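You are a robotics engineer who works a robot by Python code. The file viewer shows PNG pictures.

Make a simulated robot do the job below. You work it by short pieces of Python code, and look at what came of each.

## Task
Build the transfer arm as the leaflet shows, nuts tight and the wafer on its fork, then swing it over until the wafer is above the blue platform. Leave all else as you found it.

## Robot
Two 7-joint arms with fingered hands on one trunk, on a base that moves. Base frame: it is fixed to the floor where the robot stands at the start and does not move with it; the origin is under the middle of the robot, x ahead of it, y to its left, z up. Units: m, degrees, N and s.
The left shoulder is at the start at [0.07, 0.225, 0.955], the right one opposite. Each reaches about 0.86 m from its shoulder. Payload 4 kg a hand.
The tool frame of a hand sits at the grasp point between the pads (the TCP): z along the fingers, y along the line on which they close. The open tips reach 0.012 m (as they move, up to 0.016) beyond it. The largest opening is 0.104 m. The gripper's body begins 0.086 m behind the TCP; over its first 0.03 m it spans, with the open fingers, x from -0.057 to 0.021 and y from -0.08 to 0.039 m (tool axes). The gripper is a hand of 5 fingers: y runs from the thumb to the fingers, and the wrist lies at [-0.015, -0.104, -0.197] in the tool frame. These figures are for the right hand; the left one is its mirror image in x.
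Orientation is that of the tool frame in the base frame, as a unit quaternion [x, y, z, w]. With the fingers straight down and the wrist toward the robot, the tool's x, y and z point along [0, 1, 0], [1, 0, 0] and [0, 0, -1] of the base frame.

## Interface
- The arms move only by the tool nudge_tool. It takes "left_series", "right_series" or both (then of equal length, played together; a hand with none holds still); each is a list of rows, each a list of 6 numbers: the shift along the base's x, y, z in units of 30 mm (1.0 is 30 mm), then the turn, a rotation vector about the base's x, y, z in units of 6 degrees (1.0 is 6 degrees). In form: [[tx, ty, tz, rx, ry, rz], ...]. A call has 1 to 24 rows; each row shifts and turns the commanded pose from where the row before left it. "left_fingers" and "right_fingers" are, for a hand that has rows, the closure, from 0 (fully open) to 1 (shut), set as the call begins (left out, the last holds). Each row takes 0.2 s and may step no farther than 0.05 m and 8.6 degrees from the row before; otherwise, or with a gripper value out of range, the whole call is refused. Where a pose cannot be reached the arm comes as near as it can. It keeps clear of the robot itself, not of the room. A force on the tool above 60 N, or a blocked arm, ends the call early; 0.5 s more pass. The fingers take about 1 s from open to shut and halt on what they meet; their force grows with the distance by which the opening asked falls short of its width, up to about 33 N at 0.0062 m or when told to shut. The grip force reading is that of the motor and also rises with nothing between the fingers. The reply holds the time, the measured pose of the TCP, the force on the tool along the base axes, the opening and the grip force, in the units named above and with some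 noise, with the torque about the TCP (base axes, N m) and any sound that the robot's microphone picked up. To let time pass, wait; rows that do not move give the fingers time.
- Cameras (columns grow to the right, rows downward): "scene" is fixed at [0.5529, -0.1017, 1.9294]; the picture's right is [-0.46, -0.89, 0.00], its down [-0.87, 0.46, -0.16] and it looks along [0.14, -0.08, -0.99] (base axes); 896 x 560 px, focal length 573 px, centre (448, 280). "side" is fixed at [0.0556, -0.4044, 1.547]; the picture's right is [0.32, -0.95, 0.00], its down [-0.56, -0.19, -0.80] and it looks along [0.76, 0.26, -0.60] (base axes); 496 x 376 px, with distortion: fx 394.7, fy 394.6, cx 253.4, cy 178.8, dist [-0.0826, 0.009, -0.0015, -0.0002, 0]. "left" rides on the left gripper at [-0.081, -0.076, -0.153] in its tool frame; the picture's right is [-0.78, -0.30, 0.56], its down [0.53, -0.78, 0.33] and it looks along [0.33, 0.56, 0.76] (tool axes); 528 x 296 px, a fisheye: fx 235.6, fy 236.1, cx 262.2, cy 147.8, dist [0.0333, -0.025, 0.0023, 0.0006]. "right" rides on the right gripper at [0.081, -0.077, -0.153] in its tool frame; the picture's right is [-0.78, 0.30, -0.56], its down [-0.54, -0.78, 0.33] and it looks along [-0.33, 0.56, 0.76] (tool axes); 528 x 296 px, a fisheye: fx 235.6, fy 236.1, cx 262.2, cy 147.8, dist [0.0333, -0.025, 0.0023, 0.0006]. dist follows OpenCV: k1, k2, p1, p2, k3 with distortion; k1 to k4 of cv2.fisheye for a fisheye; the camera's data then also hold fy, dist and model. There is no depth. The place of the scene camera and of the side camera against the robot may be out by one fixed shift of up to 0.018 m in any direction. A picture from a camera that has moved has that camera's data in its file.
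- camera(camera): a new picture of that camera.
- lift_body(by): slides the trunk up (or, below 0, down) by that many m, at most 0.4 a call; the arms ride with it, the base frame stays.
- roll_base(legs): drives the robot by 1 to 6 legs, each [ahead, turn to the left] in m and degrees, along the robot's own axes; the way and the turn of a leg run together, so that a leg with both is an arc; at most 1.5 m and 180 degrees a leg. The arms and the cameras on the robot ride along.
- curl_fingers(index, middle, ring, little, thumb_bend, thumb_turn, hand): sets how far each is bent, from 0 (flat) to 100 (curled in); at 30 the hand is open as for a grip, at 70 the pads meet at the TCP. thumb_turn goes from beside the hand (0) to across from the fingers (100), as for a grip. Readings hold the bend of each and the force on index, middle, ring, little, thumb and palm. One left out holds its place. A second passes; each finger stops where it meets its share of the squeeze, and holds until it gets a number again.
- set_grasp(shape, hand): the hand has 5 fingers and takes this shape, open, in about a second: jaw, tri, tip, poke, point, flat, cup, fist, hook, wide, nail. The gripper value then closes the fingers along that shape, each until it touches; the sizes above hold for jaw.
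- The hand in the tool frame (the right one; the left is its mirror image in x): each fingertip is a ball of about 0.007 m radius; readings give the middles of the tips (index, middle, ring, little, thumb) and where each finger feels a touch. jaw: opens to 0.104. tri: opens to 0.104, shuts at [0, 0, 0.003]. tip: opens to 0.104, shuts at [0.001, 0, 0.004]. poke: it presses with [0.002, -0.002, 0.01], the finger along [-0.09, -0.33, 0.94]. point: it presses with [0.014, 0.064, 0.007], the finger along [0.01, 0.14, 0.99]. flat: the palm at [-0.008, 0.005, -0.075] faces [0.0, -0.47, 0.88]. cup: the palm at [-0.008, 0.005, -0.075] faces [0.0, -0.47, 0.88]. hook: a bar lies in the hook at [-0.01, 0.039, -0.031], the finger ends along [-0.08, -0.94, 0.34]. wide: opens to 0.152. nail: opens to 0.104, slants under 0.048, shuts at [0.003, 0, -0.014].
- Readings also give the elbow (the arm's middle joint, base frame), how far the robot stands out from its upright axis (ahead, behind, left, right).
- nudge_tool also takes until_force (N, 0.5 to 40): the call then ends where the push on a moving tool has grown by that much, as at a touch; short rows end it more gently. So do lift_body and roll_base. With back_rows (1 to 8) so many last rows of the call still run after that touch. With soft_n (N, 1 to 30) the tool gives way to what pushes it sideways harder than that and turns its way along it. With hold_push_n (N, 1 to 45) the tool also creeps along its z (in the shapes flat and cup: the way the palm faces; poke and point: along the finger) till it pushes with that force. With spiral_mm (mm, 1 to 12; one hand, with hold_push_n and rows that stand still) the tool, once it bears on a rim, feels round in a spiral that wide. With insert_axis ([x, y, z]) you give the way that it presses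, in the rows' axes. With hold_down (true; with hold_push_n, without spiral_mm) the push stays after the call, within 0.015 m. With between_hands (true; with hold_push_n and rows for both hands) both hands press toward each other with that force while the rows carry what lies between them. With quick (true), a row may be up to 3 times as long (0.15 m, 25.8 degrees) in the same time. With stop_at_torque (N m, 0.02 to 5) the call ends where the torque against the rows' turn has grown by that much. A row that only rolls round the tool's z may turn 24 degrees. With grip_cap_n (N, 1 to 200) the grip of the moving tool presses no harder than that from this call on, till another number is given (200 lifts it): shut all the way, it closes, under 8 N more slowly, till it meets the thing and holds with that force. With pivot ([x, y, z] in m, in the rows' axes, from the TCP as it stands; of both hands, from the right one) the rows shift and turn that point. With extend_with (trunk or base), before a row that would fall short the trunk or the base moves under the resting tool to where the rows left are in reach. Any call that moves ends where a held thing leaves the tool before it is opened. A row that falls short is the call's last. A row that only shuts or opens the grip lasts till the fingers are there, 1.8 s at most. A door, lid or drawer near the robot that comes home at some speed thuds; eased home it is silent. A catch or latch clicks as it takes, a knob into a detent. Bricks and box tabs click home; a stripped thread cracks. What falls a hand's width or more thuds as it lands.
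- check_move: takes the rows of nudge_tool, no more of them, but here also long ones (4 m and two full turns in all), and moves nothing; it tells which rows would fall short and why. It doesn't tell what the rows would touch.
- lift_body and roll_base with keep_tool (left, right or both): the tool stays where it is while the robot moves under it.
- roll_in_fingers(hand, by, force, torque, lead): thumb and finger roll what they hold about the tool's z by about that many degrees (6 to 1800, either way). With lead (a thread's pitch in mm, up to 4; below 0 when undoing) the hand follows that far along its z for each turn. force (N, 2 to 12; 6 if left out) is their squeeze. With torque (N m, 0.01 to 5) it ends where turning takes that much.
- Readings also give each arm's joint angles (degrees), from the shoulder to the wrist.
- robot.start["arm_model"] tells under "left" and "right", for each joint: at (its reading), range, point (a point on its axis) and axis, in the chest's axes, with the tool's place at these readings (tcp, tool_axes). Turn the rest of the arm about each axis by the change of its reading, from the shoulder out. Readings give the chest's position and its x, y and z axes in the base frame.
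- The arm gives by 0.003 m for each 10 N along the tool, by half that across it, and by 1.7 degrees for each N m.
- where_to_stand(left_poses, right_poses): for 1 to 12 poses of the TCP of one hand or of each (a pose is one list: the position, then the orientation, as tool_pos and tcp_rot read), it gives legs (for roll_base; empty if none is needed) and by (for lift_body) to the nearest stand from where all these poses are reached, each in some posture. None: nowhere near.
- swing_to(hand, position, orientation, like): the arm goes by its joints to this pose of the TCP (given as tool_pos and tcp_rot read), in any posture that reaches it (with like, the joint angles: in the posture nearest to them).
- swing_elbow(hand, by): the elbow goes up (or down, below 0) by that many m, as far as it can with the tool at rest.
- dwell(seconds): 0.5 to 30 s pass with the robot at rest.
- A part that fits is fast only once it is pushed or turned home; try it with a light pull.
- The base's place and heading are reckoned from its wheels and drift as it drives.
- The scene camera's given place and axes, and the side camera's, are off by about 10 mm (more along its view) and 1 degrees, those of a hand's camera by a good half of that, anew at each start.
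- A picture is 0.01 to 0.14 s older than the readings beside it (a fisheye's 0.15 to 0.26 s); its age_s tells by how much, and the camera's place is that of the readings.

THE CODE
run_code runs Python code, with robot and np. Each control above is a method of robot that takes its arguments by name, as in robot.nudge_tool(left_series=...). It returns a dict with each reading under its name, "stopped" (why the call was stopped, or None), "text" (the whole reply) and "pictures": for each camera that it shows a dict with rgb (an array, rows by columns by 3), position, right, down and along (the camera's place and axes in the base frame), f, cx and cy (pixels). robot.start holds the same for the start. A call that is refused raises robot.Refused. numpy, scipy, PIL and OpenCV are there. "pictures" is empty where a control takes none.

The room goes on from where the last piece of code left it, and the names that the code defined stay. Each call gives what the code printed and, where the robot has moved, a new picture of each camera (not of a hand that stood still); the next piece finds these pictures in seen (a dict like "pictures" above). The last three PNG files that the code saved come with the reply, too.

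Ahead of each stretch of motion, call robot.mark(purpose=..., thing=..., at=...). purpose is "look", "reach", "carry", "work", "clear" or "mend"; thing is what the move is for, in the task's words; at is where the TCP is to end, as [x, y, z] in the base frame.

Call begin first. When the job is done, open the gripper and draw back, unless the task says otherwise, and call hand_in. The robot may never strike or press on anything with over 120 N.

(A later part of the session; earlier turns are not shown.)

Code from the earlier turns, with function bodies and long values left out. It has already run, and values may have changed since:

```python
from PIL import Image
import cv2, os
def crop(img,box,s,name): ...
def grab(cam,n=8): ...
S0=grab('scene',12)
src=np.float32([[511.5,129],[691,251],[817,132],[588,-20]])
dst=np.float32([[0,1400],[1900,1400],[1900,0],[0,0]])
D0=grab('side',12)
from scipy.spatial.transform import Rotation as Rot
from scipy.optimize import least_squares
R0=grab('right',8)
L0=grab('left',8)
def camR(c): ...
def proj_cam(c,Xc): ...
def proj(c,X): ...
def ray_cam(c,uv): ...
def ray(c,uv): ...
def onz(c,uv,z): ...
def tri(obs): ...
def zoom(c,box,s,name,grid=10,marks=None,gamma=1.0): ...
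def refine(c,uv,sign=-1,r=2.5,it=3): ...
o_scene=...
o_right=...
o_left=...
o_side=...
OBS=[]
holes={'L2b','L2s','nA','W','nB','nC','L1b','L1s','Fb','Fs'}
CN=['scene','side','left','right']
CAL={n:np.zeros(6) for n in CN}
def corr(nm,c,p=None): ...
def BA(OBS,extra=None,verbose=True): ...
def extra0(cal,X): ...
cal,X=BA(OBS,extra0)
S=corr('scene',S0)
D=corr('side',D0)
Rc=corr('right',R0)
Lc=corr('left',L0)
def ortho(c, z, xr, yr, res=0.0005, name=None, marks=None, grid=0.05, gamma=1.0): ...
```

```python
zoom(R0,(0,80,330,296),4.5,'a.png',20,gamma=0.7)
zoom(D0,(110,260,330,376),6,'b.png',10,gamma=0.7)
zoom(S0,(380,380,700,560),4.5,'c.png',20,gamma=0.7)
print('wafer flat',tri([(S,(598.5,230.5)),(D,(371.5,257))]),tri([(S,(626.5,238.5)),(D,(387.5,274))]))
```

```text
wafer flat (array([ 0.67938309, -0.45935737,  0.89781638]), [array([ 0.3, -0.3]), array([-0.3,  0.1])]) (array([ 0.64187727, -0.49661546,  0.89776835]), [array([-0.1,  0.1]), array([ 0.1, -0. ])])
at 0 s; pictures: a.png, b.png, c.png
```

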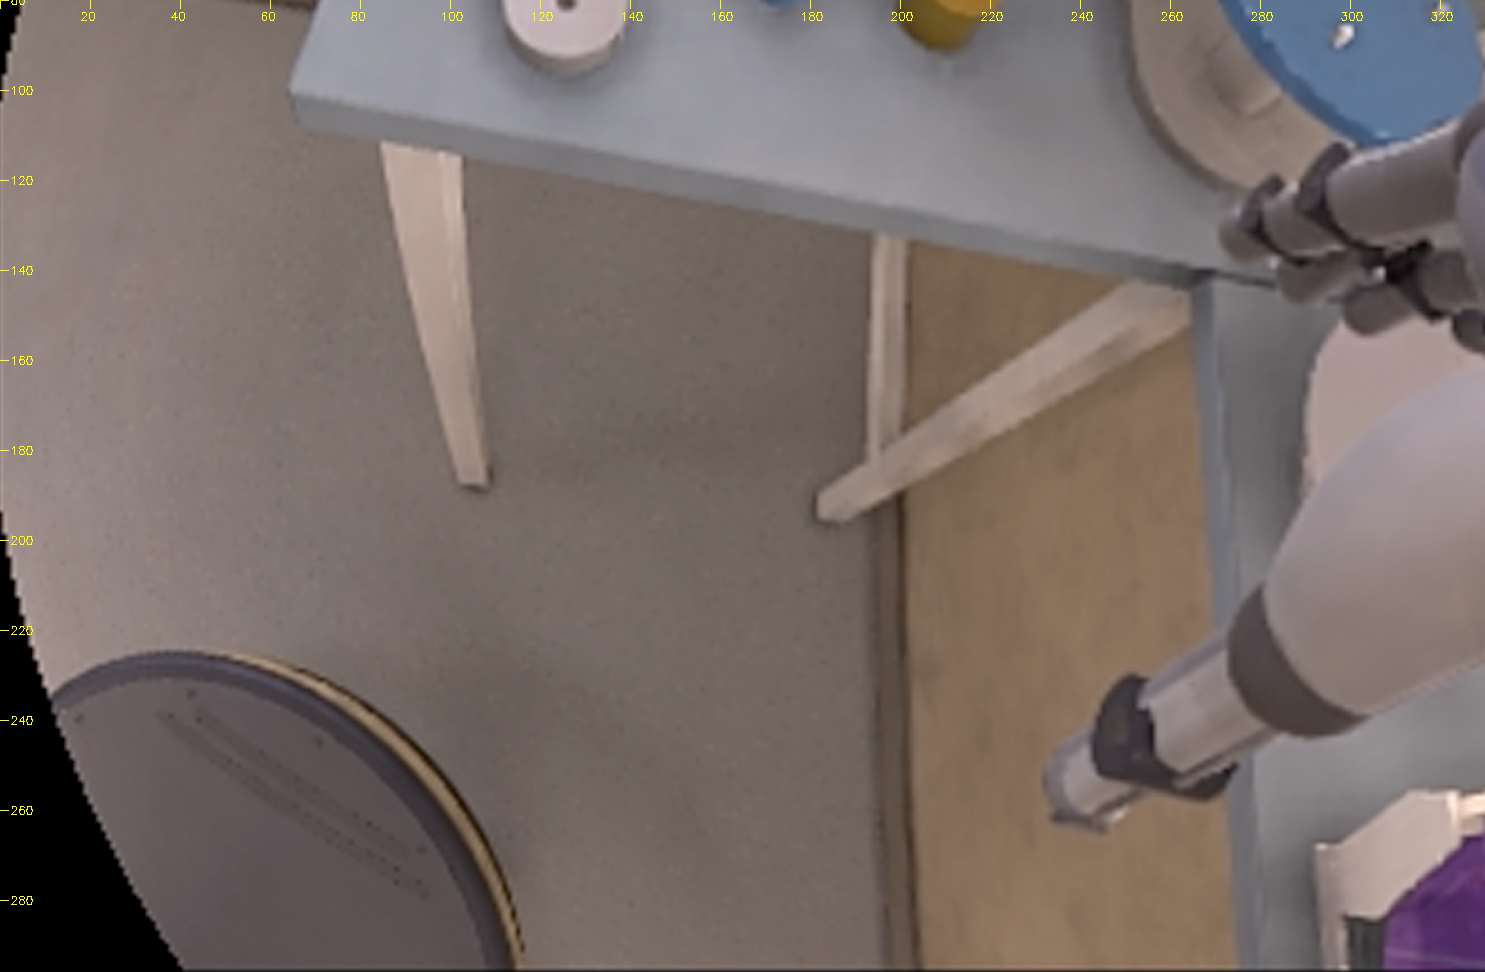

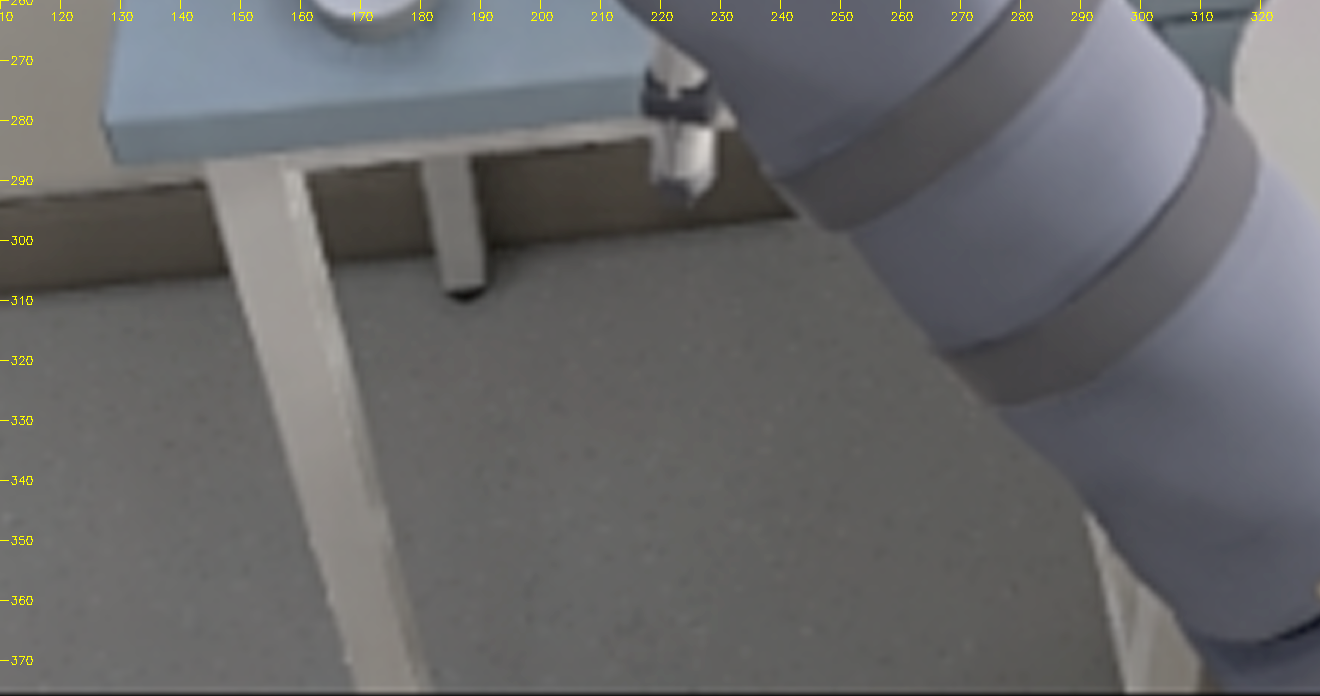

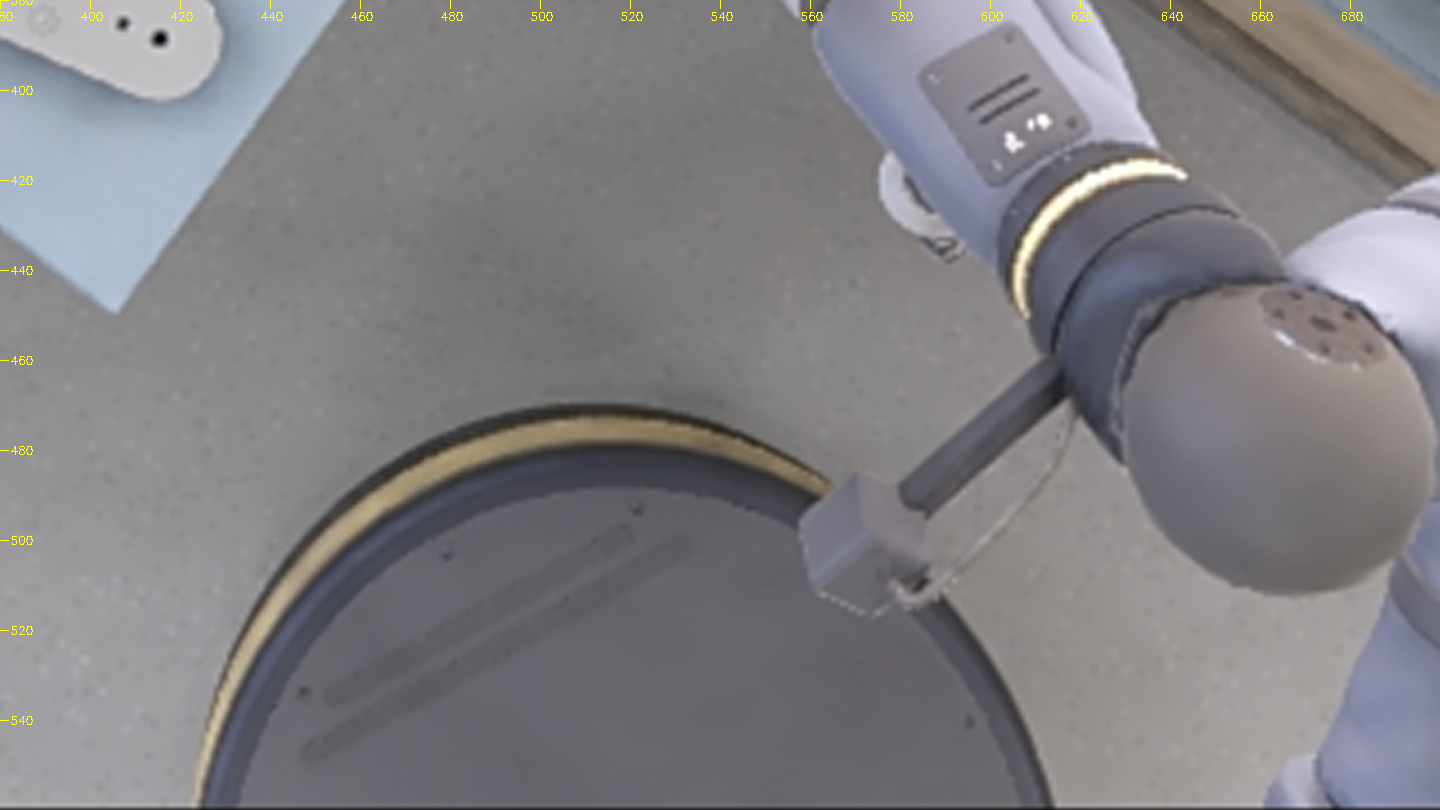

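```python
TH=np.radians(25.8); eu=np.array([np.cos(TH),np.sin(TH),0]); ev=np.array([-np.sin(TH),np.cos(TH),0])
def uv_(p): p=np.array(p); return np.round([p[:2]@eu[:2],p[:2]@ev[:2]],3)
def xy(u,v,z=0): return eu*u+ev*v+np.array([0,0,z])
for n,c,p,z in [('legL',Rc,(105,188),0.01),('legR',Rc,(184,194),0.01),('plinth',Rc,(193,220),0),('plinth2',Rc,(196,290),0),('door bottom',Rc,(201,220),0.1),('door bottom2',Rc,(204,290),0.1),('counter edge',Rc,(269,145),0.844),('counter edge',Rc,(279,290),0.844),('corner',S,(405.5,449.5),0.844),('front edge',S,(564,233.5),0.844),('far corner',S,(328,71),0.844),('far left',S,(201,221),0.844),('left edge',S,(181,276),0.844),('pillar corner',S,(450,147),0.844),('pillar corner',D,(325.5,184),0.844),('wall',D,(180,141.5),0.844),('wall',D,(250,136.5),0.844),('pillar',S,(370,98),0.844),('leaflet bl',S,(511.5,129),0.844),('leaflet br',S,(691,251),0.844),('farleg',D,(187.5,309),0)]:
    q=onz(c,p,z); print(n,np.round(q,3),uv_(q))
for n,a,b in [('sill corner',(210.5,234.5),(176.5,130.5)),('leaflet top right',(817,132),None)]:
    if b: q=tri([(S,a),(D,b)]); print(n,q,uv_(q[0]))
# pillar's vertical edge
print([ (z,proj(S,[0.972,-0.305,z]).round(),proj(D,[0.972,-0.305,z]).round()) for z in (0.844,1.0,1.2)])
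for z in (0.15,0.2,0.25,0.3): print(z,[np.hypot(*onz(S,p,z)[:2]).round(3) for p in [(424,555),(450,498),(510,470),(560,485),(613,555)]])
AM=robot.start['arm_model']
def fk(side,q,full=False):
    m=AM[side]; R=np.eye(3); t=np.zeros(3); pts=[]; axs=[]
    for i in range(7):
        p=np.array(m['point'][i]); a=np.array(m['axis'][i]); a=a/np.linalg.norm(a)
        pts.append(R@p+t); axs.append(R@a)
        Ri=Rot.from_rotvec(a*np.radians(q[i]-m['at'][i])).as_matrix()
        t=R@(p-Ri@p)+t; R=R@Ri
    P=R@np.array(m['tcp'])+t; RT=R@np.array(m['tool_axes']).T
    return (P,RT,np.array(pts),np.array(axs)) if full else (P,RT)
for s in('left','right'):
    print(s,np.round(fk(s,[0]*7,True)[2],3),np.round(fk(s,[0]*7)[0],3),np.round(fk(s,[0]*7)[1],2))
```

```text
legL [0.524 0.015 0.01 ] [ 0.478 -0.215]
legR [ 0.711 -0.348  0.01 ] [ 0.489 -0.623]
plinth [ 0.614 -0.453  0.   ] [ 0.356 -0.675]
plinth2 [ 0.281 -0.615  0.   ] [-0.014 -0.676]
door bottom [ 0.613 -0.464  0.1  ] [ 0.35  -0.685]
door bottom2 [ 0.303 -0.614  0.1  ] [ 0.005 -0.685]
counter edge [ 0.655 -0.32   0.844] [ 0.45  -0.573]
counter edge [ 0.393 -0.444  0.844] [ 0.16  -0.571]
corner [0.492 0.043 0.844] [ 0.462 -0.176]
front edge [ 0.711 -0.415  0.844] [ 0.46  -0.684]
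far corner [ 1.237 -0.157  0.844] [ 1.045 -0.679]
far left [1.065 0.203 0.844] [ 1.047 -0.281]
left edge [0.982 0.281 0.844] [ 1.006 -0.175]
pillar corner [ 0.973 -0.302  0.844] [ 0.745 -0.695]
pillar corner [ 0.979 -0.311  0.844] [ 0.746 -0.706]
wall [1.063 0.2   0.844] [ 1.044 -0.282]
wall [ 1.167 -0.016  0.844] [ 1.043 -0.522]
pillar [ 1.143 -0.207  0.844] [ 0.939 -0.683]
leaflet bl [ 0.949 -0.429  0.844] [ 0.668 -0.8  ]
leaflet br [ 0.567 -0.616  0.844] [ 0.242 -0.801]
farleg [0.973 0.229 0.   ] [ 0.976 -0.217]
sill corner (array([0.99699495, 0.17207466, 0.92727518]), [array([ 1.1, -1.6]), array([-1.1,  0.1])]) [ 0.973 -0.279]
[(0.844, array([[452., 147.]]), array([[323., 185.]])), (1.0, array([[452., 111.]]), array([[329., 139.]])), (1.2, array([[452.,  44.]]), array([[337.,  66.]]))]
0.15 [np.float64(0.265), np.float64(0.272), np.float64(0.278), np.float64(0.274), np.float64(0.29)]
0.2 [np.float64(0.266), np.float64(0.279), np.float64(0.286), np.float64(0.277), np.float64(0.279)]
0.25 [np.float64(0.267), np.float64(0.286), np.float64(0.293), np.float64(0.28), np.float64(0.27)]
0.3 [np.float64(0.268), np.float64(0.294), np.float64(0.301), np.float64(0.284), np.float64(0.261)]
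left [[ 0.07   0.155  0.   ]
 [ 0.07   0.225  0.   ]
 [ 0.07   0.225 -0.099]
 [ 0.09   0.225 -0.33 ]
 [ 0.07   0.225 -0.429]
 [ 0.07   0.225 -0.64 ]
 [ 0.07   0.225 -0.695]] [ 0.035  0.21  -0.86 ] [[ 0.   0.8 -0.6]
 [ 1.  -0.  -0. ]
 [-0.  -0.6 -0.8]]
right [[ 0.07  -0.155  0.   ]
 [ 0.07  -0.225  0.   ]
 [ 0.07  -0.225 -0.099]
 [ 0.09  -0.225 -0.33 ]
 [ 0.07  -0.225 -0.429]
 [ 0.07  -0.225 -0.64 ]
 [ 0.07  -0.225 -0.695]] [ 0.035 -0.21  -0.86 ] [[-0.   0.8 -0.6]
 [ 1.   0.   0. ]
 [ 0.  -0.6 -0.8]]
at 0 s; pictures: none, as the robot has not moved
```

```python
def Rz(d): return Rot.from_euler('z',d,degrees=True).as_matrix()
def ori(yaw,lean=0,pitch=0):
    # yaw: heading of tool y; lean: about tool y (+ : the wrist leans to the left of the heading); pitch: + fingers point forward
    R0_=np.array([[0,1,0],[1,0,0],[0,0,-1.]]).T
    return Rz(yaw)@Rot.from_euler('y',-pitch,degrees=True).as_matrix()@Rot.from_euler('x',-lean,degrees=True).as_matrix()@R0_
def ik(side,P,R,q0=None,it=60):
    m=AM[side]; lo,hi=np.array(m['range']).T; q=np.array(m['at'] if q0 is None else q0,float); mid=(lo+hi)/2
    for i in range(it):
        p,r,pts,axs=fk(side,q,True)
        e=np.r_[P-p,0.3*Rot.from_matrix(R@r.T).as_rotvec()]
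        J=np.r_[np.cross(axs,p-pts).T,0.3*axs.T]
        Ji=J.T@np.linalg.inv(J@J.T+1e-4*np.eye(6))
        g=-((q-mid)/(hi-lo)*2)**3*0.15*(i<it-10)
        dq=Ji@e+(np.eye(7)-Ji@J)@g
        dq*=min(1,0.35/np.abs(dq).max())
        q=np.clip(q+np.degrees(dq),lo,hi)
    p,r=fk(side,q); err=np.linalg.norm(np.r_[P-p,0.3*Rot.from_matrix(R@r.T).as_rotvec()])
    return q,err,np.min(np.minimum(q-lo,hi-q))
def tochest(stand,P,R):
    x,y,h,z=stand; Q=Rz(-h); return Q@(np.array(P)-[x,y,z]),Q@R
def wrist(side,P,R):
    w=np.array([-0.015 if side=='right' else 0.015,-0.104,-0.197]); return np.array(P)+R@w
def test(stand,poses):
    for n,side,P,R in poses:
        p,r=tochest(stand,P,R); sh=np.array([0.07,0.225 if side=='left' else -0.225,0])
        d=np.linalg.norm(wrist(side,p,r)-sh)
        sg=1 if side=='left' else 1
        q,err,mg=ik(side,p,r,[50,30,-40,70,-60,50,-90],40)
        el=Rz(stand[2])@fk(side,q,True)[2][3]+[stand[0],stand[1],stand[3]]
        print('%-10s %-5s d=%.3f err=%.3f mg=%3.0f'%(n,side,d,err,mg),np.round(q),'elbow uv',uv_(el),round(el[2],2))
poses=[]
for s in('left','right'):
    poses+=[('L1 pick',s,(0.976,-0.041,0.853),ori(-66)),('L1 put',s,(1.039,-0.130,0.97),ori(-3)),('nut hub',s,(1.038,-0.154,0.98),ori(0)),('W pick',s,(0.69,-0.145,0.865),ori(0)),('W put',s,(1.035,-0.209,0.99),ori(-5)),
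     ('L2 pick',s,(0.62,0.009,0.853),ori(-49)),('L2 put',s,(0.995,-0.035,0.98),ori(72)),('nut2',s,(1.043,-0.051,0.99),ori(0)),('sens pick',s,(1.15,-0.078,0.856),ori(-45)),('sens pick',s,(1.15,-0.078,0.856),ori(45)),('sens put',s,(0.995,-0.035,0.99),ori(72)),
     ('fork pick',s,(0.80,0.075,0.853),ori(-87)),('fork put',s,(0.94,-0.01,0.99),ori(33)),('nC',s,(1.056,0.121,0.856),ori(-20)),('knob',s,(1.135,-0.162,0.95),ori(0))]
c=xy(0.2,-0.36); print(c)
test((c[0],c[1],10,1.2),poses)
```

```text
[ 0.33674695 -0.23706854  0.        ]
L1 pick    left  d=0.603 err=0.405 mg=  0 [  70.    8.  -60.   28.  -88.   68. -172.] elbow uv [ 0.638 -0.218] 1.1
L1 put     left  d=0.580 err=0.000 mg= 30 [  92.    7. -100.   58. -110.   55. -133.] elbow uv [ 0.652 -0.233] 1.21
nut hub    left  d=0.584 err=0.000 mg= 26 [  93.    3. -101.   56. -110.   57. -128.] elbow uv [ 0.646 -0.254] 1.21
W pick     left  d=0.288 err=0.000 mg= 10 [  77.   25. -111.  134. -153.   90.  -73.] elbow uv [ 0.649 -0.125] 1.13
W put      left  d=0.595 err=0.000 mg= 20 [  93.   -3. -100.   51. -108.   57. -132.] elbow uv [ 0.633 -0.29 ] 1.22
L2 pick    left  d=0.267 err=0.016 mg=  0 [  39.   79.  -74.  138. -125.   38. -172.] elbow uv [0.47 0.13] 1.14
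L2 put     left  d=0.596 err=0.000 mg= 23 [  96.    1. -110.   50. -107.   92.  -68.] elbow uv [ 0.641 -0.267] 1.23
nut2       left  d=0.573 err=0.000 mg= 35 [  93.   16.  -98.   60. -108.   56. -137.] elbow uv [ 0.658 -0.183] 1.21
sens pick  left  d=0.735 err=0.343 mg=  0 [  74.   -7.  -66.    6.  -88.   50. -172.] elbow uv [ 0.616 -0.306] 1.12
sens pick  left  d=0.728 err=0.090 mg=  0 [  76.  -19. -104.    2. -118.   59. -108.] elbow uv [ 0.578 -0.364] 1.12
sens put   left  d=0.596 err=0.000 mg= 22 [  97.    1. -110.   51. -106.   93.  -69.] elbow uv [ 0.64  -0.266] 1.24
fork pick  left  d=0.502 err=0.435 mg=  0 [  49.   39.  -46.   75.  -88.   85. -172.] elbow uv [ 0.585 -0.031] 1.04
fork put   left  d=0.481 err=0.000 mg= 36 [  99.   26. -105.   90. -120.   79.  -87.] elbow uv [ 0.654 -0.122] 1.24
nC         left  d=0.639 err=0.269 mg=  0 [  75.   11.  -66.   11.  -88.   49. -172.] elbow uv [ 0.647 -0.204] 1.12
knob       left  d=0.682 err=0.051 mg=  0 [  83.  -21.  -93.    2. -101.   49. -162.] elbow uv [ 0.579 -0.375] 1.16
L1 pick    right d=0.702 err=0.140 mg=  7 [  79.  -16. -105.   22. -116.   97.  -54.] elbow uv [ 0.529 -0.571] 1.13
L1 put     right d=0.579 err=0.000 mg= 28 [  94.    5. -104.   58. -115.   67. -105.] elbow uv [ 0.521 -0.695] 1.22
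nut hub    right d=0.563 err=0.000 mg= 34 [  95.   11. -104.   64. -116.   66. -107.] elbow uv [ 0.509 -0.725] 1.22
W pick     right d=0.348 err=0.000 mg= 22 [  92.   -0. -120.  122. -130.   92.  -40.] elbow uv [ 0.529 -0.666] 1.2
W put      right d=0.538 err=0.000 mg= 42 [  96.   19. -103.   73. -117.   70. -103.] elbow uv [ 0.487 -0.767] 1.23
L2 pick    right d=0.554 err=0.106 mg=  0 [  71.  -23. -106.   70. -113.  115.  -15.] elbow uv [ 0.514 -0.53 ] 1.1
L2 put     right d=0.615 err=0.192 mg=  0 [  83.   -3.  -76.   36.  -89.   60. -172.] elbow uv [ 0.531 -0.649] 1.17
nut2       right d=0.624 err=0.000 mg= 11 [  92.  -12. -102.   34. -111.   66. -117.] elbow uv [ 0.536 -0.601] 1.21
sens pick  right d=0.770 err=0.123 mg=  1 [  77.  -22. -104.    3. -120.   72.  -89.] elbow uv [ 0.523 -0.536] 1.13
sens pick  right d=0.718 err=0.204 mg=  0 [  74.  -12.  -77.    8.  -90.   41. -172.] elbow uv [ 0.526 -0.595] 1.12
sens put   right d=0.615 err=0.189 mg=  0 [  84.   -3.  -75.   36.  -89.   61. -172.] elbow uv [ 0.531 -0.649] 1.17
fork pick  right d=0.724 err=0.356 mg=  0 [  73.  -23. -103.    2. -109.  111.  -29.] elbow uv [ 0.517 -0.531] 1.11
fork put   right d=0.555 err=0.000 mg= 23 [  95.    0. -101.   67. -110.   57. -127.] elbow uv [ 0.527 -0.669] 1.23
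nC         right d=0.792 err=0.274 mg=  8 [  78.  -15. -108.   22. -124.   74.  -86.] elbow uv [ 0.528 -0.578] 1.13
knob       right d=0.647 err=0.007 mg= 12 [  86.   -8.  -98.   14. -107.   54. -139.] elbow uv [ 0.534 -0.621] 1.17
at 0 s; pictures: none, as the robot has not moved
```

```python
print('sensor arrow',tri([(S,(310.7,120)),(Lc,(309.8,5.8))]))
a=ortho(S,0.87,(1.08,1.20),(-0.14,-0.02),0.0002,None,grid=0.02,gamma=0.5)
b=ortho(S,0.94,(0.97,1.19),(-0.21,-0.09),0.000367,None,grid=0.02)
Image.fromarray(np.hstack([a[:595],b[:595]])).save('a.png')
ortho(S,0.86,(0.54,1.10),(-0.18,0.16),0.0004,'b.png',grid=0.02,gamma=0.8)
def leafcrop(c,src,box,s):
    H=cv2.getPerspectiveTransform(np.float32(src),dst)
    T=np.array([[s,0,-box[0]*s],[0,s,-box[1]*s],[0,0,1]])
    o=cv2.warpPerspective(c['rgb'],T@H,(int((box[2]-box[0])*s),int((box[3]-box[1])*s)),flags=cv2.INTER_LANCZOS4)
    return (255*(o/255.)**0.7).astype(np.uint8)
Image.fromarray(np.vstack([leafcrop(S0,src,(930,570,1400,970),2.0)[:, :940],leafcrop(S0,src,(1400,1070,1870,1320),2.0)[:, :940]])).save('c.png')
```

```text
sensor arrow (array([ 1.14315156, -0.07913371,  0.86744029]), [array([-0.,  0.]), array([ 0., -0.])])
at 0 s; pictures: a.png, b.png, c.png
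```

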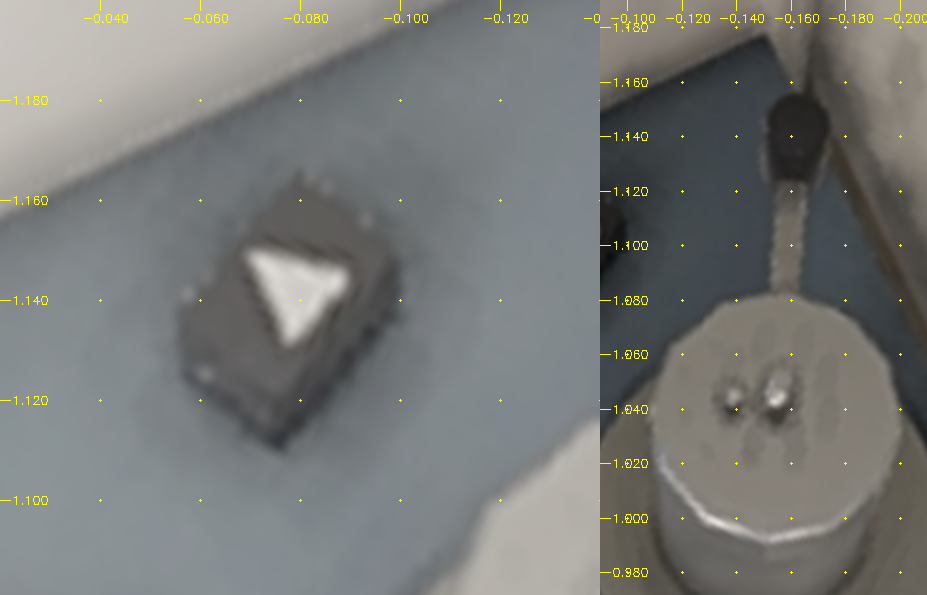

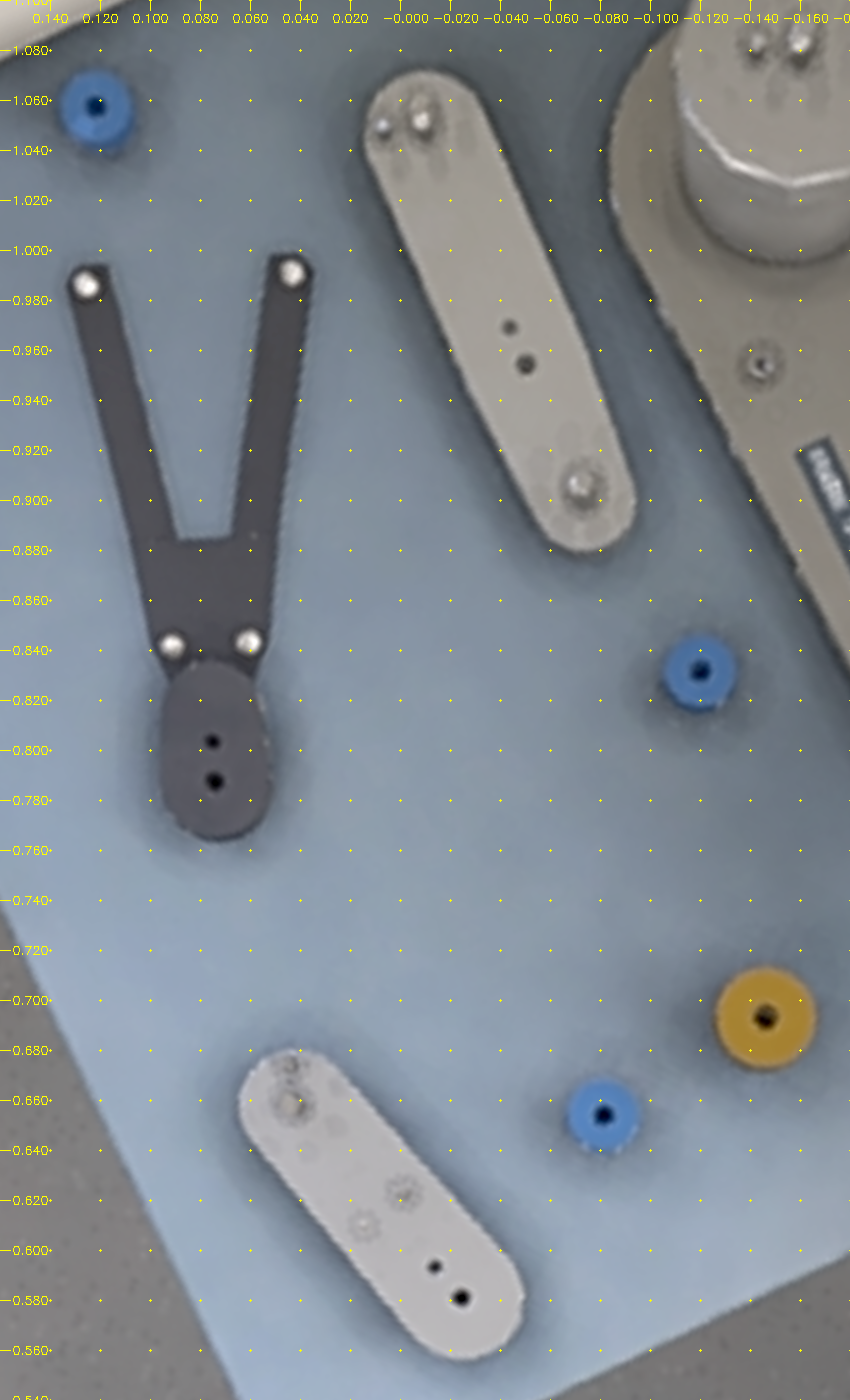

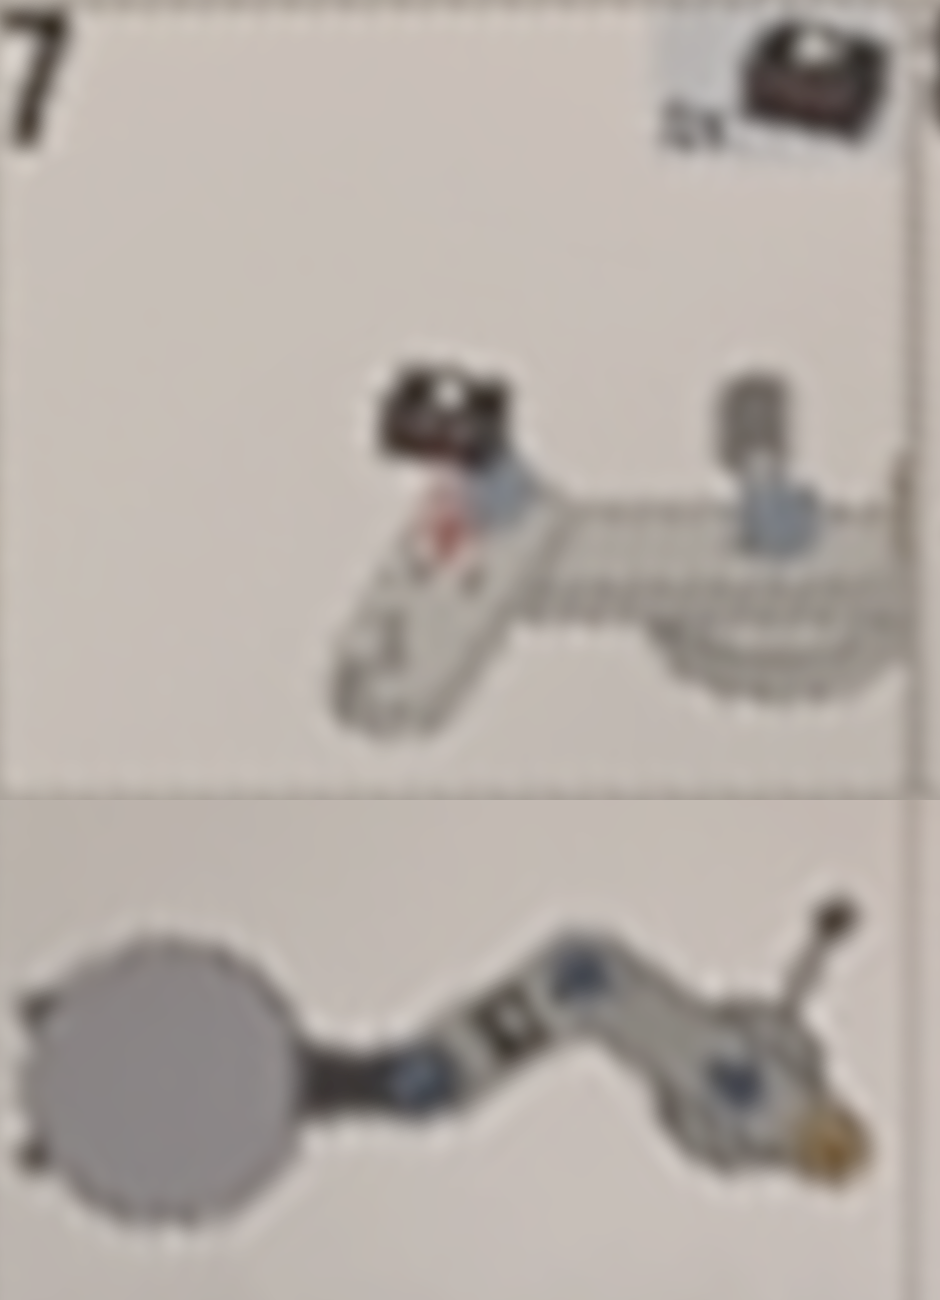

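```python
def ik_all(side,P,R,nsw=36):
    # analytic-ish IK over the elbow swivel; returns list of (swivel,q)
    m=AM[side]; lo,hi=np.array(m['range']).T
    p0,r0,pts0,ax0=fk(side,[0]*7,True)
    sh=pts0[1]; w_t=r0.T@(pts0[5]-p0); Wp=P+R@w_t; d=np.linalg.norm(Wp-sh)
    def rot(a,t): return Rot.from_rotvec(a*t).as_matrix()
    q4s=np.radians(np.linspace(0,150,301)); 
    if not hasattr(ik_all,'tab'): ik_all.tab={}
    if side not in ik_all.tab:
        ik_all.tab[side]=np.array([np.linalg.norm(pts0[3]+rot(ax0[3],t)@(pts0[5]-pts0[3])-sh) for t in q4s])
    tab=ik_all.tab[side]; i0=np.argmax(tab)
    if d>tab[i0] or d<tab[-1]: return d,[]
    q4=np.interp(-d,-tab[i0:],q4s[i0:]); R4=rot(ax0[3],q4)
    w0=pts0[3]+R4@(pts0[5]-pts0[3])-sh; n=(Wp-sh)/d
    Ra=Rot.align_vectors([n],[w0/np.linalg.norm(w0)])[0].as_matrix()
    out=[]
    A=np.round(ax0)
    def dec(M,axes):
        seq=''.join('XYZ'[int(np.argmax(np.abs(a)))] for a in axes); sg=np.array([a.sum() for a in axes])
        import warnings
        with warnings.catch_warnings():
            warnings.simplefilter('ignore'); e=Rot.from_matrix(M).as_euler(seq,degrees=True)
        e2=np.array([e[0]+180,-e[1] if seq[0]==seq[2] else 180-e[1],e[2]+180])
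        return [(x*sg+180)%360-180 for x in (e,e2)]
    for sw in np.linspace(0,2*np.pi,nsw,endpoint=False):
        R3=rot(n,sw)@Ra
        el=sh+R3@(pts0[3]-sh)
        for a in dec(R3,A[:3]):
            for b in dec((R3@R4).T@R@r0.T,A[4:]):
                q=np.r_[a,np.degrees(q4),b]
                mg=np.min(np.minimum(q-lo,hi-q))
                if mg>0: out.append((mg,q,el))
    return d,out
def test2(stand,poses,br=-1):
    for n,side,P,R in poses:
        p,r=tochest(stand,P,R); d,out=ik_all(side,p,r,48)
        s='%-10s d=%.3f '%(n,d)
        for b in (-1,1):
            o=[x for x in out if np.sign(x[1][5])==b]
            if o:
                mg,q,el=max(o,key=lambda x:x[0]); s+='| n=%2d mg=%2.0f %s elz=%.2f '%(len(o),mg,np.round(q).astype(int).tolist(),el[2])
            else: s+='| none '
        print(s)
def palmup(d,down=0):
    z=np.array([np.cos(np.radians(d))*np.cos(np.radians(down)),np.sin(np.radians(d))*np.cos(np.radians(down)),-np.sin(np.radians(down))])
    x=np.array([np.sin(np.radians(d)),-np.cos(np.radians(d)),0]); y=np.cross(z,x)
    return np.array([x,y,z]).T
print(palmup(0))
s='left'
poses=[('sens pick',s,(1.141,-0.078,0.857),ori(52,15,10)),('sens down',s,(0.87,0.0,0.857),ori(90,15,10)),('L1 pick',s,(0.976,-0.041,0.853),ori(-66)),('L1 put',s,(1.039,-0.130,0.97),ori(-3)),('nC',s,(1.056,0.121,0.856),ori(45,10,10)),('nB',s,(0.831,-0.12,0.856),ori(0)),('nut hub',s,(1.038,-0.154,0.98),ori(0)),('W pick',s,(0.69,-0.145,0.865),ori(-5)),('W put',s,(1.035,-0.209,0.99),ori(-5)),
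     ('L2 pick',s,(0.62,0.009,0.853),ori(-49)),('L2 put',s,(0.995,-0.035,0.98),ori(72)),('nA',s,(0.654,-0.08,0.856),ori(0)),('nut2',s,(1.043,-0.051,0.99),ori(20)),('sens put',s,(0.995,-0.035,0.99),ori(72)),
     ('fork pick',s,(0.80,0.075,0.853),ori(-87)),('fork put',s,(0.94,-0.01,0.99),ori(33)),('knob',s,(1.135,-0.162,0.95),ori(-10)),('knob2',s,(1.06,-0.06,0.95),ori(20)),
     ('waf -90',s,(0.612,-0.367,0.898),palmup(-90)),('waf -64',s,(0.584,-0.373,0.898),palmup(-64)),('wput -57',s,(0.838,0.147,0.975),palmup(-57)),('wput 33',s,(0.82,0.06,0.975),palmup(33))]
for st in [(0.319,-0.2234,-25,1.22),(0.319,-0.2234,-35,1.25)]:
    print(st); test2(st,poses)
```

```text
[[ 0.  0.  1.]
 [-1. -0.  0.]
 [ 0. -1. -0.]]
(0.319, -0.2234, -25, 1.22)
sens pick  d=0.572 | n=36 mg=47 [73, 43, -97, 61, 34, -68, 121] elz=-0.08 | n=32 mg=29 [82, 41, -116, 61, -135, 63, -52] elz=-0.04 
sens down  d=0.392 | n= 7 mg=14 [8, -6, 16, 112, -58, -101, 82] elz=-0.32 | n=11 mg=14 [8, -6, 16, 112, 122, 101, -98] elz=-0.32 
L1 pick    d=0.511 | n=42 mg=63 [27, 68, -36, 81, 99, -52, -48] elz=-0.11 | n=39 mg=47 [69, 75, -94, 81, -59, 38, 125] elz=-0.04 
L1 put     d=0.465 | n=34 mg=50 [81, 63, -87, 94, 53, -65, 62] elz=-0.03 | n=28 mg=40 [92, 62, -102, 94, -124, 61, -114] elz=0.00 
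nC         d=0.500 | n=41 mg=58 [59, 76, -87, 85, 29, -57, 112] elz=-0.05 | n=27 mg=20 [81, -1, 115, 85, 144, 28, 131] elz=-0.06 
nB         d=0.305 | n=22 mg=14 [-6, 4, 9, 130, -5, -90, 16] elz=-0.33 | n= 9 mg= 7 [91, 68, -130, 130, -157, 70, -68] elz=-0.01 
nut hub    d=0.467 | n=31 mg=48 [91, 59, -99, 94, 55, -66, 70] elz=0.00 | n=24 mg=39 [91, 59, -99, 94, -125, 66, -110] elz=0.00 
W pick     d=0.205 | none | none 
W put      d=0.476 | n=28 mg=47 [90, 52, -95, 91, 56, -68, 68] elz=-0.00 | n=21 mg=40 [98, 51, -107, 91, -121, 63, -109] elz=0.02 
L2 pick    d=0.240 | n=36 mg= 1 [-49, -2, 51, 143, 66, -81, -53] elz=-0.22 | n=34 mg= 1 [-49, -2, 51, 143, -114, 81, 127] elz=-0.22 
L2 put     d=0.480 | n=20 mg=21 [109, 54, -126, 90, 73, -94, 131] elz=0.06 | n=22 mg=21 [109, 54, -126, 90, -107, 94, -49] elz=0.06 
nA         d=0.183 | none | none 
nut2       d=0.464 | n=39 mg=39 [87, 67, -92, 94, 52, -76, 78] elz=-0.01 | n=30 mg=38 [100, 66, -109, 94, -124, 71, -98] elz=0.02 
sens put   d=0.479 | n=20 mg=20 [111, 54, -126, 91, 74, -95, 131] elz=0.06 | n=22 mg=20 [111, 54, -126, 91, -106, 95, -49] elz=0.06 
fork pick  d=0.438 | n=34 mg=31 [75, 102, -110, 101, 133, -47, -93] elz=0.01 | n=50 mg=43 [47, 101, -87, 101, -38, 43, 81] elz=0.03 
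fork put   d=0.368 | n=29 mg=27 [111, 79, -120, 117, 53, -85, 100] elz=0.02 | n=24 mg=27 [111, 79, -120, 117, -127, 85, -80] elz=0.02 
knob       d=0.568 | n=38 mg=60 [77, 47, -80, 63, 60, -55, 38] elz=-0.05 | n=32 mg=35 [93, 45, -112, 63, -104, 44, -136] elz=0.01 
knob2      d=0.486 | n=42 mg=43 [80, 64, -90, 89, 49, -72, 79] elz=-0.03 | n=32 mg=37 [92, 63, -105, 89, -127, 68, -97] elz=-0.00 
waf -90    d=0.276 | n=22 mg= 8 [-28, -3, -12, 136, 35, -78, 125] elz=-0.30 | n=18 mg= 8 [-28, -3, -12, 136, -145, 78, -55] elz=-0.30 
waf -64    d=0.266 | n=22 mg= 6 [-44, -2, -33, 138, -4, -49, 155] elz=-0.25 | n=14 mg= 6 [-14, 27, -60, 138, 158, 60, 27] elz=-0.30 
wput -57   d=0.450 | n=39 mg=30 [133, 52, 117, 98, -106, -81, 13] elz=0.12 | n=42 mg=30 [26, 117, -90, 98, 28, 49, -139] elz=0.12 
wput 33    d=0.233 | none | none 
(0.319, -0.2234, -35, 1.25)
sens pick  d=0.554 | n=37 mg=46 [62, 58, -89, 68, 30, -68, 126] elz=-0.09 | n=32 mg=29 [35, 6, 38, 68, 134, 59, -121] elz=-0.26 
sens down  d=0.380 | n=11 mg=17 [2, -6, 29, 115, -55, -96, 84] elz=-0.33 | n=16 mg=17 [2, -6, 29, 115, 125, 96, -96] elz=-0.33 
L1 pick    d=0.505 | n=44 mg=54 [-12, 60, 12, 83, 89, -60, -52] elz=-0.16 | n=41 mg=60 [40, 87, -75, 83, -46, 31, 112] elz=-0.02 
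L1 put     d=0.439 | n=44 mg=43 [35, 74, -39, 101, 45, -68, 59] elz=-0.08 | n=37 mg=35 [79, 79, -92, 101, -129, 59, -112] elz=-0.02 
nC         d=0.495 | n=43 mg=51 [-12, 48, 21, 86, 8, -64, 75] elz=-0.22 | n=25 mg=13 [62, 6, 103, 86, 151, 40, 147] elz=-0.16 
nB         d=0.297 | n=26 mg=12 [-18, 7, 20, 132, -1, -82, 21] elz=-0.32 | none 
nut hub    d=0.439 | n=44 mg=43 [59, 74, -65, 101, 47, -70, 68] elz=-0.05 | n=37 mg=34 [79, 75, -90, 101, -130, 65, -108] elz=-0.02 
W pick     d=0.209 | none | none 
W put      d=0.444 | n=35 mg=45 [79, 69, -87, 99, 50, -68, 70] elz=-0.03 | n=29 mg=37 [94, 68, -106, 99, -127, 63, -106] elz=0.00 
L2 pick    d=0.273 | n=26 mg= 7 [49, 117, -139, 137, -76, -28, 125] elz=0.08 | n=26 mg= 7 [49, 117, -139, 137, 104, 28, -55] elz=0.08 
L2 put     d=0.452 | n=31 mg=19 [-47, 124, 13, 98, 82, -77, 139] elz=0.12 | n=33 mg=19 [-47, 124, 13, 98, -98, 77, -41] elz=0.12 
nA         d=0.202 | none | none 
nut2       d=0.439 | n=46 mg=41 [50, 83, -58, 101, 48, -74, 79] elz=-0.03 | n=37 mg=35 [98, 83, -110, 101, -129, 70, -97] elz=0.00 
sens put   d=0.451 | n=31 mg=21 [-45, 124, 13, 98, 83, -77, 138] elz=0.12 | n=33 mg=21 [-45, 124, 13, 98, -97, 77, -42] elz=0.12 
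fork pick  d=0.447 | n=27 mg=25 [-41, 37, 51, 99, 89, -88, -83] elz=-0.20 | n=45 mg=39 [20, 108, -85, 99, 2, 37, 44] elz=0.08 
fork put   d=0.346 | n=46 mg=22 [-35, 75, 31, 122, 40, -93, 90] elz=-0.07 | n=38 mg=22 [-35, 75, 31, 122, -140, 93, -90] elz=-0.07 
knob       d=0.542 | n=42 mg=64 [73, 64, -83, 72, 60, -50, 45] elz=-0.05 | n=35 mg=39 [83, 64, -98, 72, -116, 46, -133] elz=-0.02 
knob2      d=0.463 | n=45 mg=49 [80, 79, -96, 95, 48, -66, 85] elz=-0.02 | n=34 mg=32 [80, 79, -96, 95, -132, 66, -95] elz=-0.02 
waf -90    d=0.279 | n=19 mg= 8 [-37, -1, -5, 136, 40, -67, 122] elz=-0.28 | n=19 mg= 8 [-37, -1, -5, 136, -140, 67, -58] elz=-0.28 
waf -64    d=0.277 | n=22 mg= 8 [-50, -1, -27, 136, -6, -38, 162] elz=-0.23 | n=19 mg= 8 [-34, 22, -43, 136, 153, 47, 23] elz=-0.27 
wput -57   d=0.470 | n=32 mg=34 [-20, 113, -87, 93, -113, -76, 12] elz=0.10 | n=31 mg=26 [51, 121, -119, 93, 24, 52, -142] elz=0.09 
wput 33    d=0.233 | none | none
at 0 s; pictures: none, as the robot has not moved
```

```python
LAST=robot.start
def upd(r):
    global LAST
    if 'left_tool_pos' in r: LAST=r
    return r
def pose(side='left',r=None):
    r=r or LAST
    return np.array(r[side+'_tool_pos']),Rot.from_quat(r[side+'_tcp_rot']).as_matrix()
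def ypl(R):
    R0_=np.array([[0,1,0],[1,0,0],[0,0,-1.]]).T
    e=Rot.from_matrix(R@R0_.T).as_euler('ZYX',degrees=True); return np.round([e[0],-e[2],-e[1]],2)
def show(r,side='left'):
    p,R=pose(side,r)
    print('t',r['time_s'],'stop:',r['stopped'],'| pos',np.round(p,4),'yaw/lean/pitch',ypl(R),'F',r[side+'_contact_force'],'M',r[side+'_moment'],'gap',r[side+'_finger_gap'],'grip',r[side+'_grasp_force'])
    print('   q',r[side+'_joint angles'],'elbow',r[side+'_elbow'],'ff',r[side+'_finger forces'],'chest z',r['chest position'][2])
def path_rows(way,p0,R0,vmax=0.04,wmax=7.5,ease=True,nmin=2,blend=0.0):
    # way: list of (pos,R); smooth polyline with rounded corners, sampled in rows
    Ps=[np.array(p0,float)]+[np.array(w[0],float) for w in way]; Rs=[R0]
    for w in way: Rs.append(w[1] if w[1] is not None else Rs[-1])
    cost=[max(np.linalg.norm(Ps[i+1]-Ps[i])/vmax,np.degrees(Rot.from_matrix(Rs[i+1]@Rs[i].T).magnitude())/wmax,1e-6) for i in range(len(way))]
    cum=np.r_[0,np.cumsum(cost)]; T=cum[-1]
    from scipy.spatial.transform import Slerp
    sl=Slerp(cum,Rot.from_matrix(np.array(Rs)))
    def at(s):
        s=np.clip(s,0,T); return np.array([np.interp(s,cum,[p[k] for p in Ps]) for k in range(3)]),sl(s)
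    n=max(nmin,int(np.ceil(T+(1.3 if ease else 0)-1e-6)))
    w=np.ones(n)
    if ease and n>=4: w[0]=0.45; w[-1]=0.3; w[-2]=0.8 if n>=6 else 1
    while (w/w.sum()*T).max()>1.001: n+=1; w=np.insert(w,len(w)//2,1)
    ss=np.r_[0,np.cumsum(w)/w.sum()*T]
    pts=[]
    for s in ss:
        b=min(blend,s,T-s)
        if b>1e-6:
            q=[at(s+k*b) for k in(-1,-0.5,0,0.5,1)]
            pts.append((np.mean([x[0] for x in q],0),Rot.concatenate([x[1] for x in q]).mean()))
        else: pts.append(at(s))
    rows=[list(np.r_[(pts[i+1][0]-pts[i][0])/0.03,np.degrees((pts[i+1][1]*pts[i][1].inv()).as_rotvec())/6].astype(float)) for i in range(n)]
    return [[float(x) for x in r] for r in rows]
def go(way,fingers=None,side='left',check=False,start=None,vmax=0.04,wmax=7.5,ease=True,nmin=2,blend=0.0,tail=0,**kw):
    p0,R0=start or pose(side)
    rows=path_rows(way,p0,R0,vmax,wmax,ease,nmin,blend)+[[0.]*6]*tail
    if check:
        if len(rows)>24: rows=path_rows(way,p0,R0,vmax*len(rows)/19,wmax*len(rows)/19,False,nmin,blend)
        r=robot.check_move(**{side+'_series':rows}); print(len(rows),'rows:',r['text'][:600]); return r
    k=int(np.ceil(len(rows)/24)); m=int(np.ceil(len(rows)/k))
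    for i in range(0,len(rows),m):
        a={side+'_series':rows[i:i+m]}
        if fingers is not None and i==0: a[side+'_fingers']=float(fingers)
        r=upd(robot.nudge_tool(**a,**kw))
        if r['stopped']: break
    show(r,side); return r
def arcs(legs,x=0.0029,y=-0.0005,h=-0.2):
    out=[]
    for a,t in legs:
        for i in range(50):
            h+=t/100; x+=a/50*np.cos(np.radians(h)); y+=a/50*np.sin(np.radians(h)); h+=t/100; out.append((x,y,h))
    return np.array(out)
f=lambda v: arcs([(v[0],-50),(v[1],25.2)])[-1,:2]-[0.319,-0.2234]
v=least_squares(f,[0.1,0.3]).x; LEGS=[[float(v[0]),-50.],[float(v[1]),25.2]]; print(LEGS)
tr=arcs(LEGS)
rel=Rz(25)@(np.array([0.92,0.0,0])-[0.319,-0.2234,0]); print(rel)
for x,y,h in tr[9::10]: print(np.round([x,y,h],3),'leg dist',np.round(np.hypot(*(xy(0.485,-0.245)[:2]-[x,y])),3),'hand',np.round((Rz(h)@rel)[:2]+[x,y],3),'right tip uv',uv_((Rz(h)@[0.53,-0.29,0])+[x,y,0]))
p,r=tochest((0,0,0,1.32),(rel[0],rel[1],1.10),ori(65))
d,out=ik_all('left',p,r,24)
for mg,q,el in out:
    if q[5]<0: print(round(mg),np.round(q),np.round(el,2))
```

```text
[[0.07820385971834694, -50.0], [0.31499604815884, 25.2]]
[0.45027806 0.45646273 0.        ]
[ 1.80e-02 -2.00e-03 -1.02e+01] leg dist 0.525 hand [0.542 0.368] right tip uv [ 0.274 -0.556]
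[ 3.40e-02 -6.00e-03 -2.02e+01] leg dist 0.51 hand [0.614 0.267] right tip uv [ 0.187 -0.603]
[ 4.80e-02 -1.30e-02 -3.02e+01] leg dist 0.496 hand [0.666 0.155] right tip uv [ 0.093 -0.634]
[ 6.00e-02 -2.20e-02 -4.02e+01] leg dist 0.483 hand [0.699 0.036] right tip uv [-0.004 -0.648]
[ 7.10e-02 -3.30e-02 -5.02e+01] leg dist 0.472 hand [ 0.71  -0.087] right tip uv [-0.103 -0.645]
[  0.114  -0.079 -45.16 ] leg dist 0.435 hand [ 0.755 -0.077] right tip uv [-0.033 -0.717]
[  0.16   -0.122 -40.12 ] leg dist 0.399 hand [ 0.799 -0.063] right tip uv [ 0.043 -0.782]
[  0.21  -0.16 -35.08] leg dist 0.366 hand [ 0.841 -0.046] right tip uv [ 0.124 -0.84 ]
[  0.263  -0.194 -30.04 ] leg dist 0.336 hand [ 0.881 -0.025] right tip uv [ 0.21  -0.891]
[  0.319  -0.223 -25.   ] leg dist 0.31 hand [ 0.92 -0.  ] right tip uv [ 0.3   -0.934]
4 [  24.   67.  -17.  120.   37. -111.   88.] [ 0.14  0.53 -0.11]
13 [  47.   78.  -46.  120.   47. -102.   98.] [ 0.14  0.55 -0.05]
23 [ 116.   80. -123.  120.   55.  -92.  107.] [0.14 0.55 0.02]
2 [-64. 100.  57. 120.  55. -92. 107.] [0.14 0.55 0.02]
24 [-34. 111.  20. 120.  61. -80. 114.] [0.15 0.53 0.09]
24 [-28. 123.   6. 120.  66. -68. 120.] [0.17 0.5  0.15]
12 [-27. 135.  -2. 120.  70. -56. 126.] [0.19 0.46 0.2 ]
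8 [130. -14. 139. 120. -68. -10. -57.] [0.33 0.16 0.2 ]
1 [121. -22. 128. 120. -76. -23. -42.] [0.34 0.11 0.15]
8 [ 43. -15.  42. 120. -52. -96.  -4.] [ 0.3   0.15 -0.22]
9 [  35.   -5.   33.  120.  -43. -106.    5.] [ 0.27  0.21 -0.26]
1 [  29.    6.   25.  120.  -32. -114.   16.] [ 0.25  0.27 -0.28]
at 0 s; pictures: none, as the robot has not moved
```

```python
robot.mark(purpose="reach",thing="sensor",at=[1.141,-0.078,0.857])
r=upd(robot.lift_body(by=0.36,keep_tool='left')); show(r); show(r,'right')
Pt=np.array([0.46,0.44,1.08]); Rt=ori(60)
p,rr=tochest((0,0,0,r['chest position'][2]),Pt,Rt)
d,out=ik_all('left',p,rr,48)
o=[x for x in out if x[1][5]<0 and 40<x[1][1]<80 and x[1][0]>0]
for mg,q,el in o: print(round(mg),np.round(q),np.round(el,2))
```

```text
t 5.8 stop: None | pos [0.5372 0.1495 1.1487] yaw/lean/pitch [ 0.   -0.08 -0.08] F [-0.1, 0.2, 0.1] M [-0.02, -0.01, 0.03] gap 0.1038 grip 0.1
   q [88.5, 46.2, -82.1, 116.9, -122.6, 83.9, -109.5] elbow [0.3151, 0.4513, 1.3114] ff [0.0, 0.1, 0.0, 0.1, 0.0, 0.0] chest z 1.3149
t 5.8 stop: None | pos [ 0.4539 -0.2307  1.418 ] yaw/lean/pitch [-0.16 -0.   -0.  ] F [-0.3, 0.6, 0.1] M [-0.01, 0.0, -0.02] gap 0.1034 grip 0.1
   q [109.7, 48.7, -53.8, 107.4, -94.6, 115.1, -126.0] elbow [0.2814, -0.46, 1.403] ff [0.0, 0.0, 0.0, 0.1, 0.0, 0.1] chest z 1.3149
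1 [  19.   53.   -7.  120.   24. -114.   73.] [ 0.15  0.49 -0.18]
4 [  21.   59.  -12.  120.   30. -111.   79.] [ 0.15  0.51 -0.15]
7 [  24.   66.  -19.  120.   35. -108.   85.] [ 0.15  0.52 -0.12]
11 [  32.   71.  -30.  120.   40. -104.   91.] [ 0.15  0.53 -0.09]
16 [ 46.  76. -48. 120.  44. -99.  96.] [ 0.15  0.54 -0.05]
21 [ 73.  79. -78. 120.  48. -94. 101.] [ 0.15  0.55 -0.02]
24 [ 105.   78. -114.  120.   52.  -89.  105.] [0.15 0.54 0.01]
7 [ 127.   75. -140.  120.   55.  -84.  109.] [0.16 0.54 0.05]
at 6 s; pictures: scene, right, side
```

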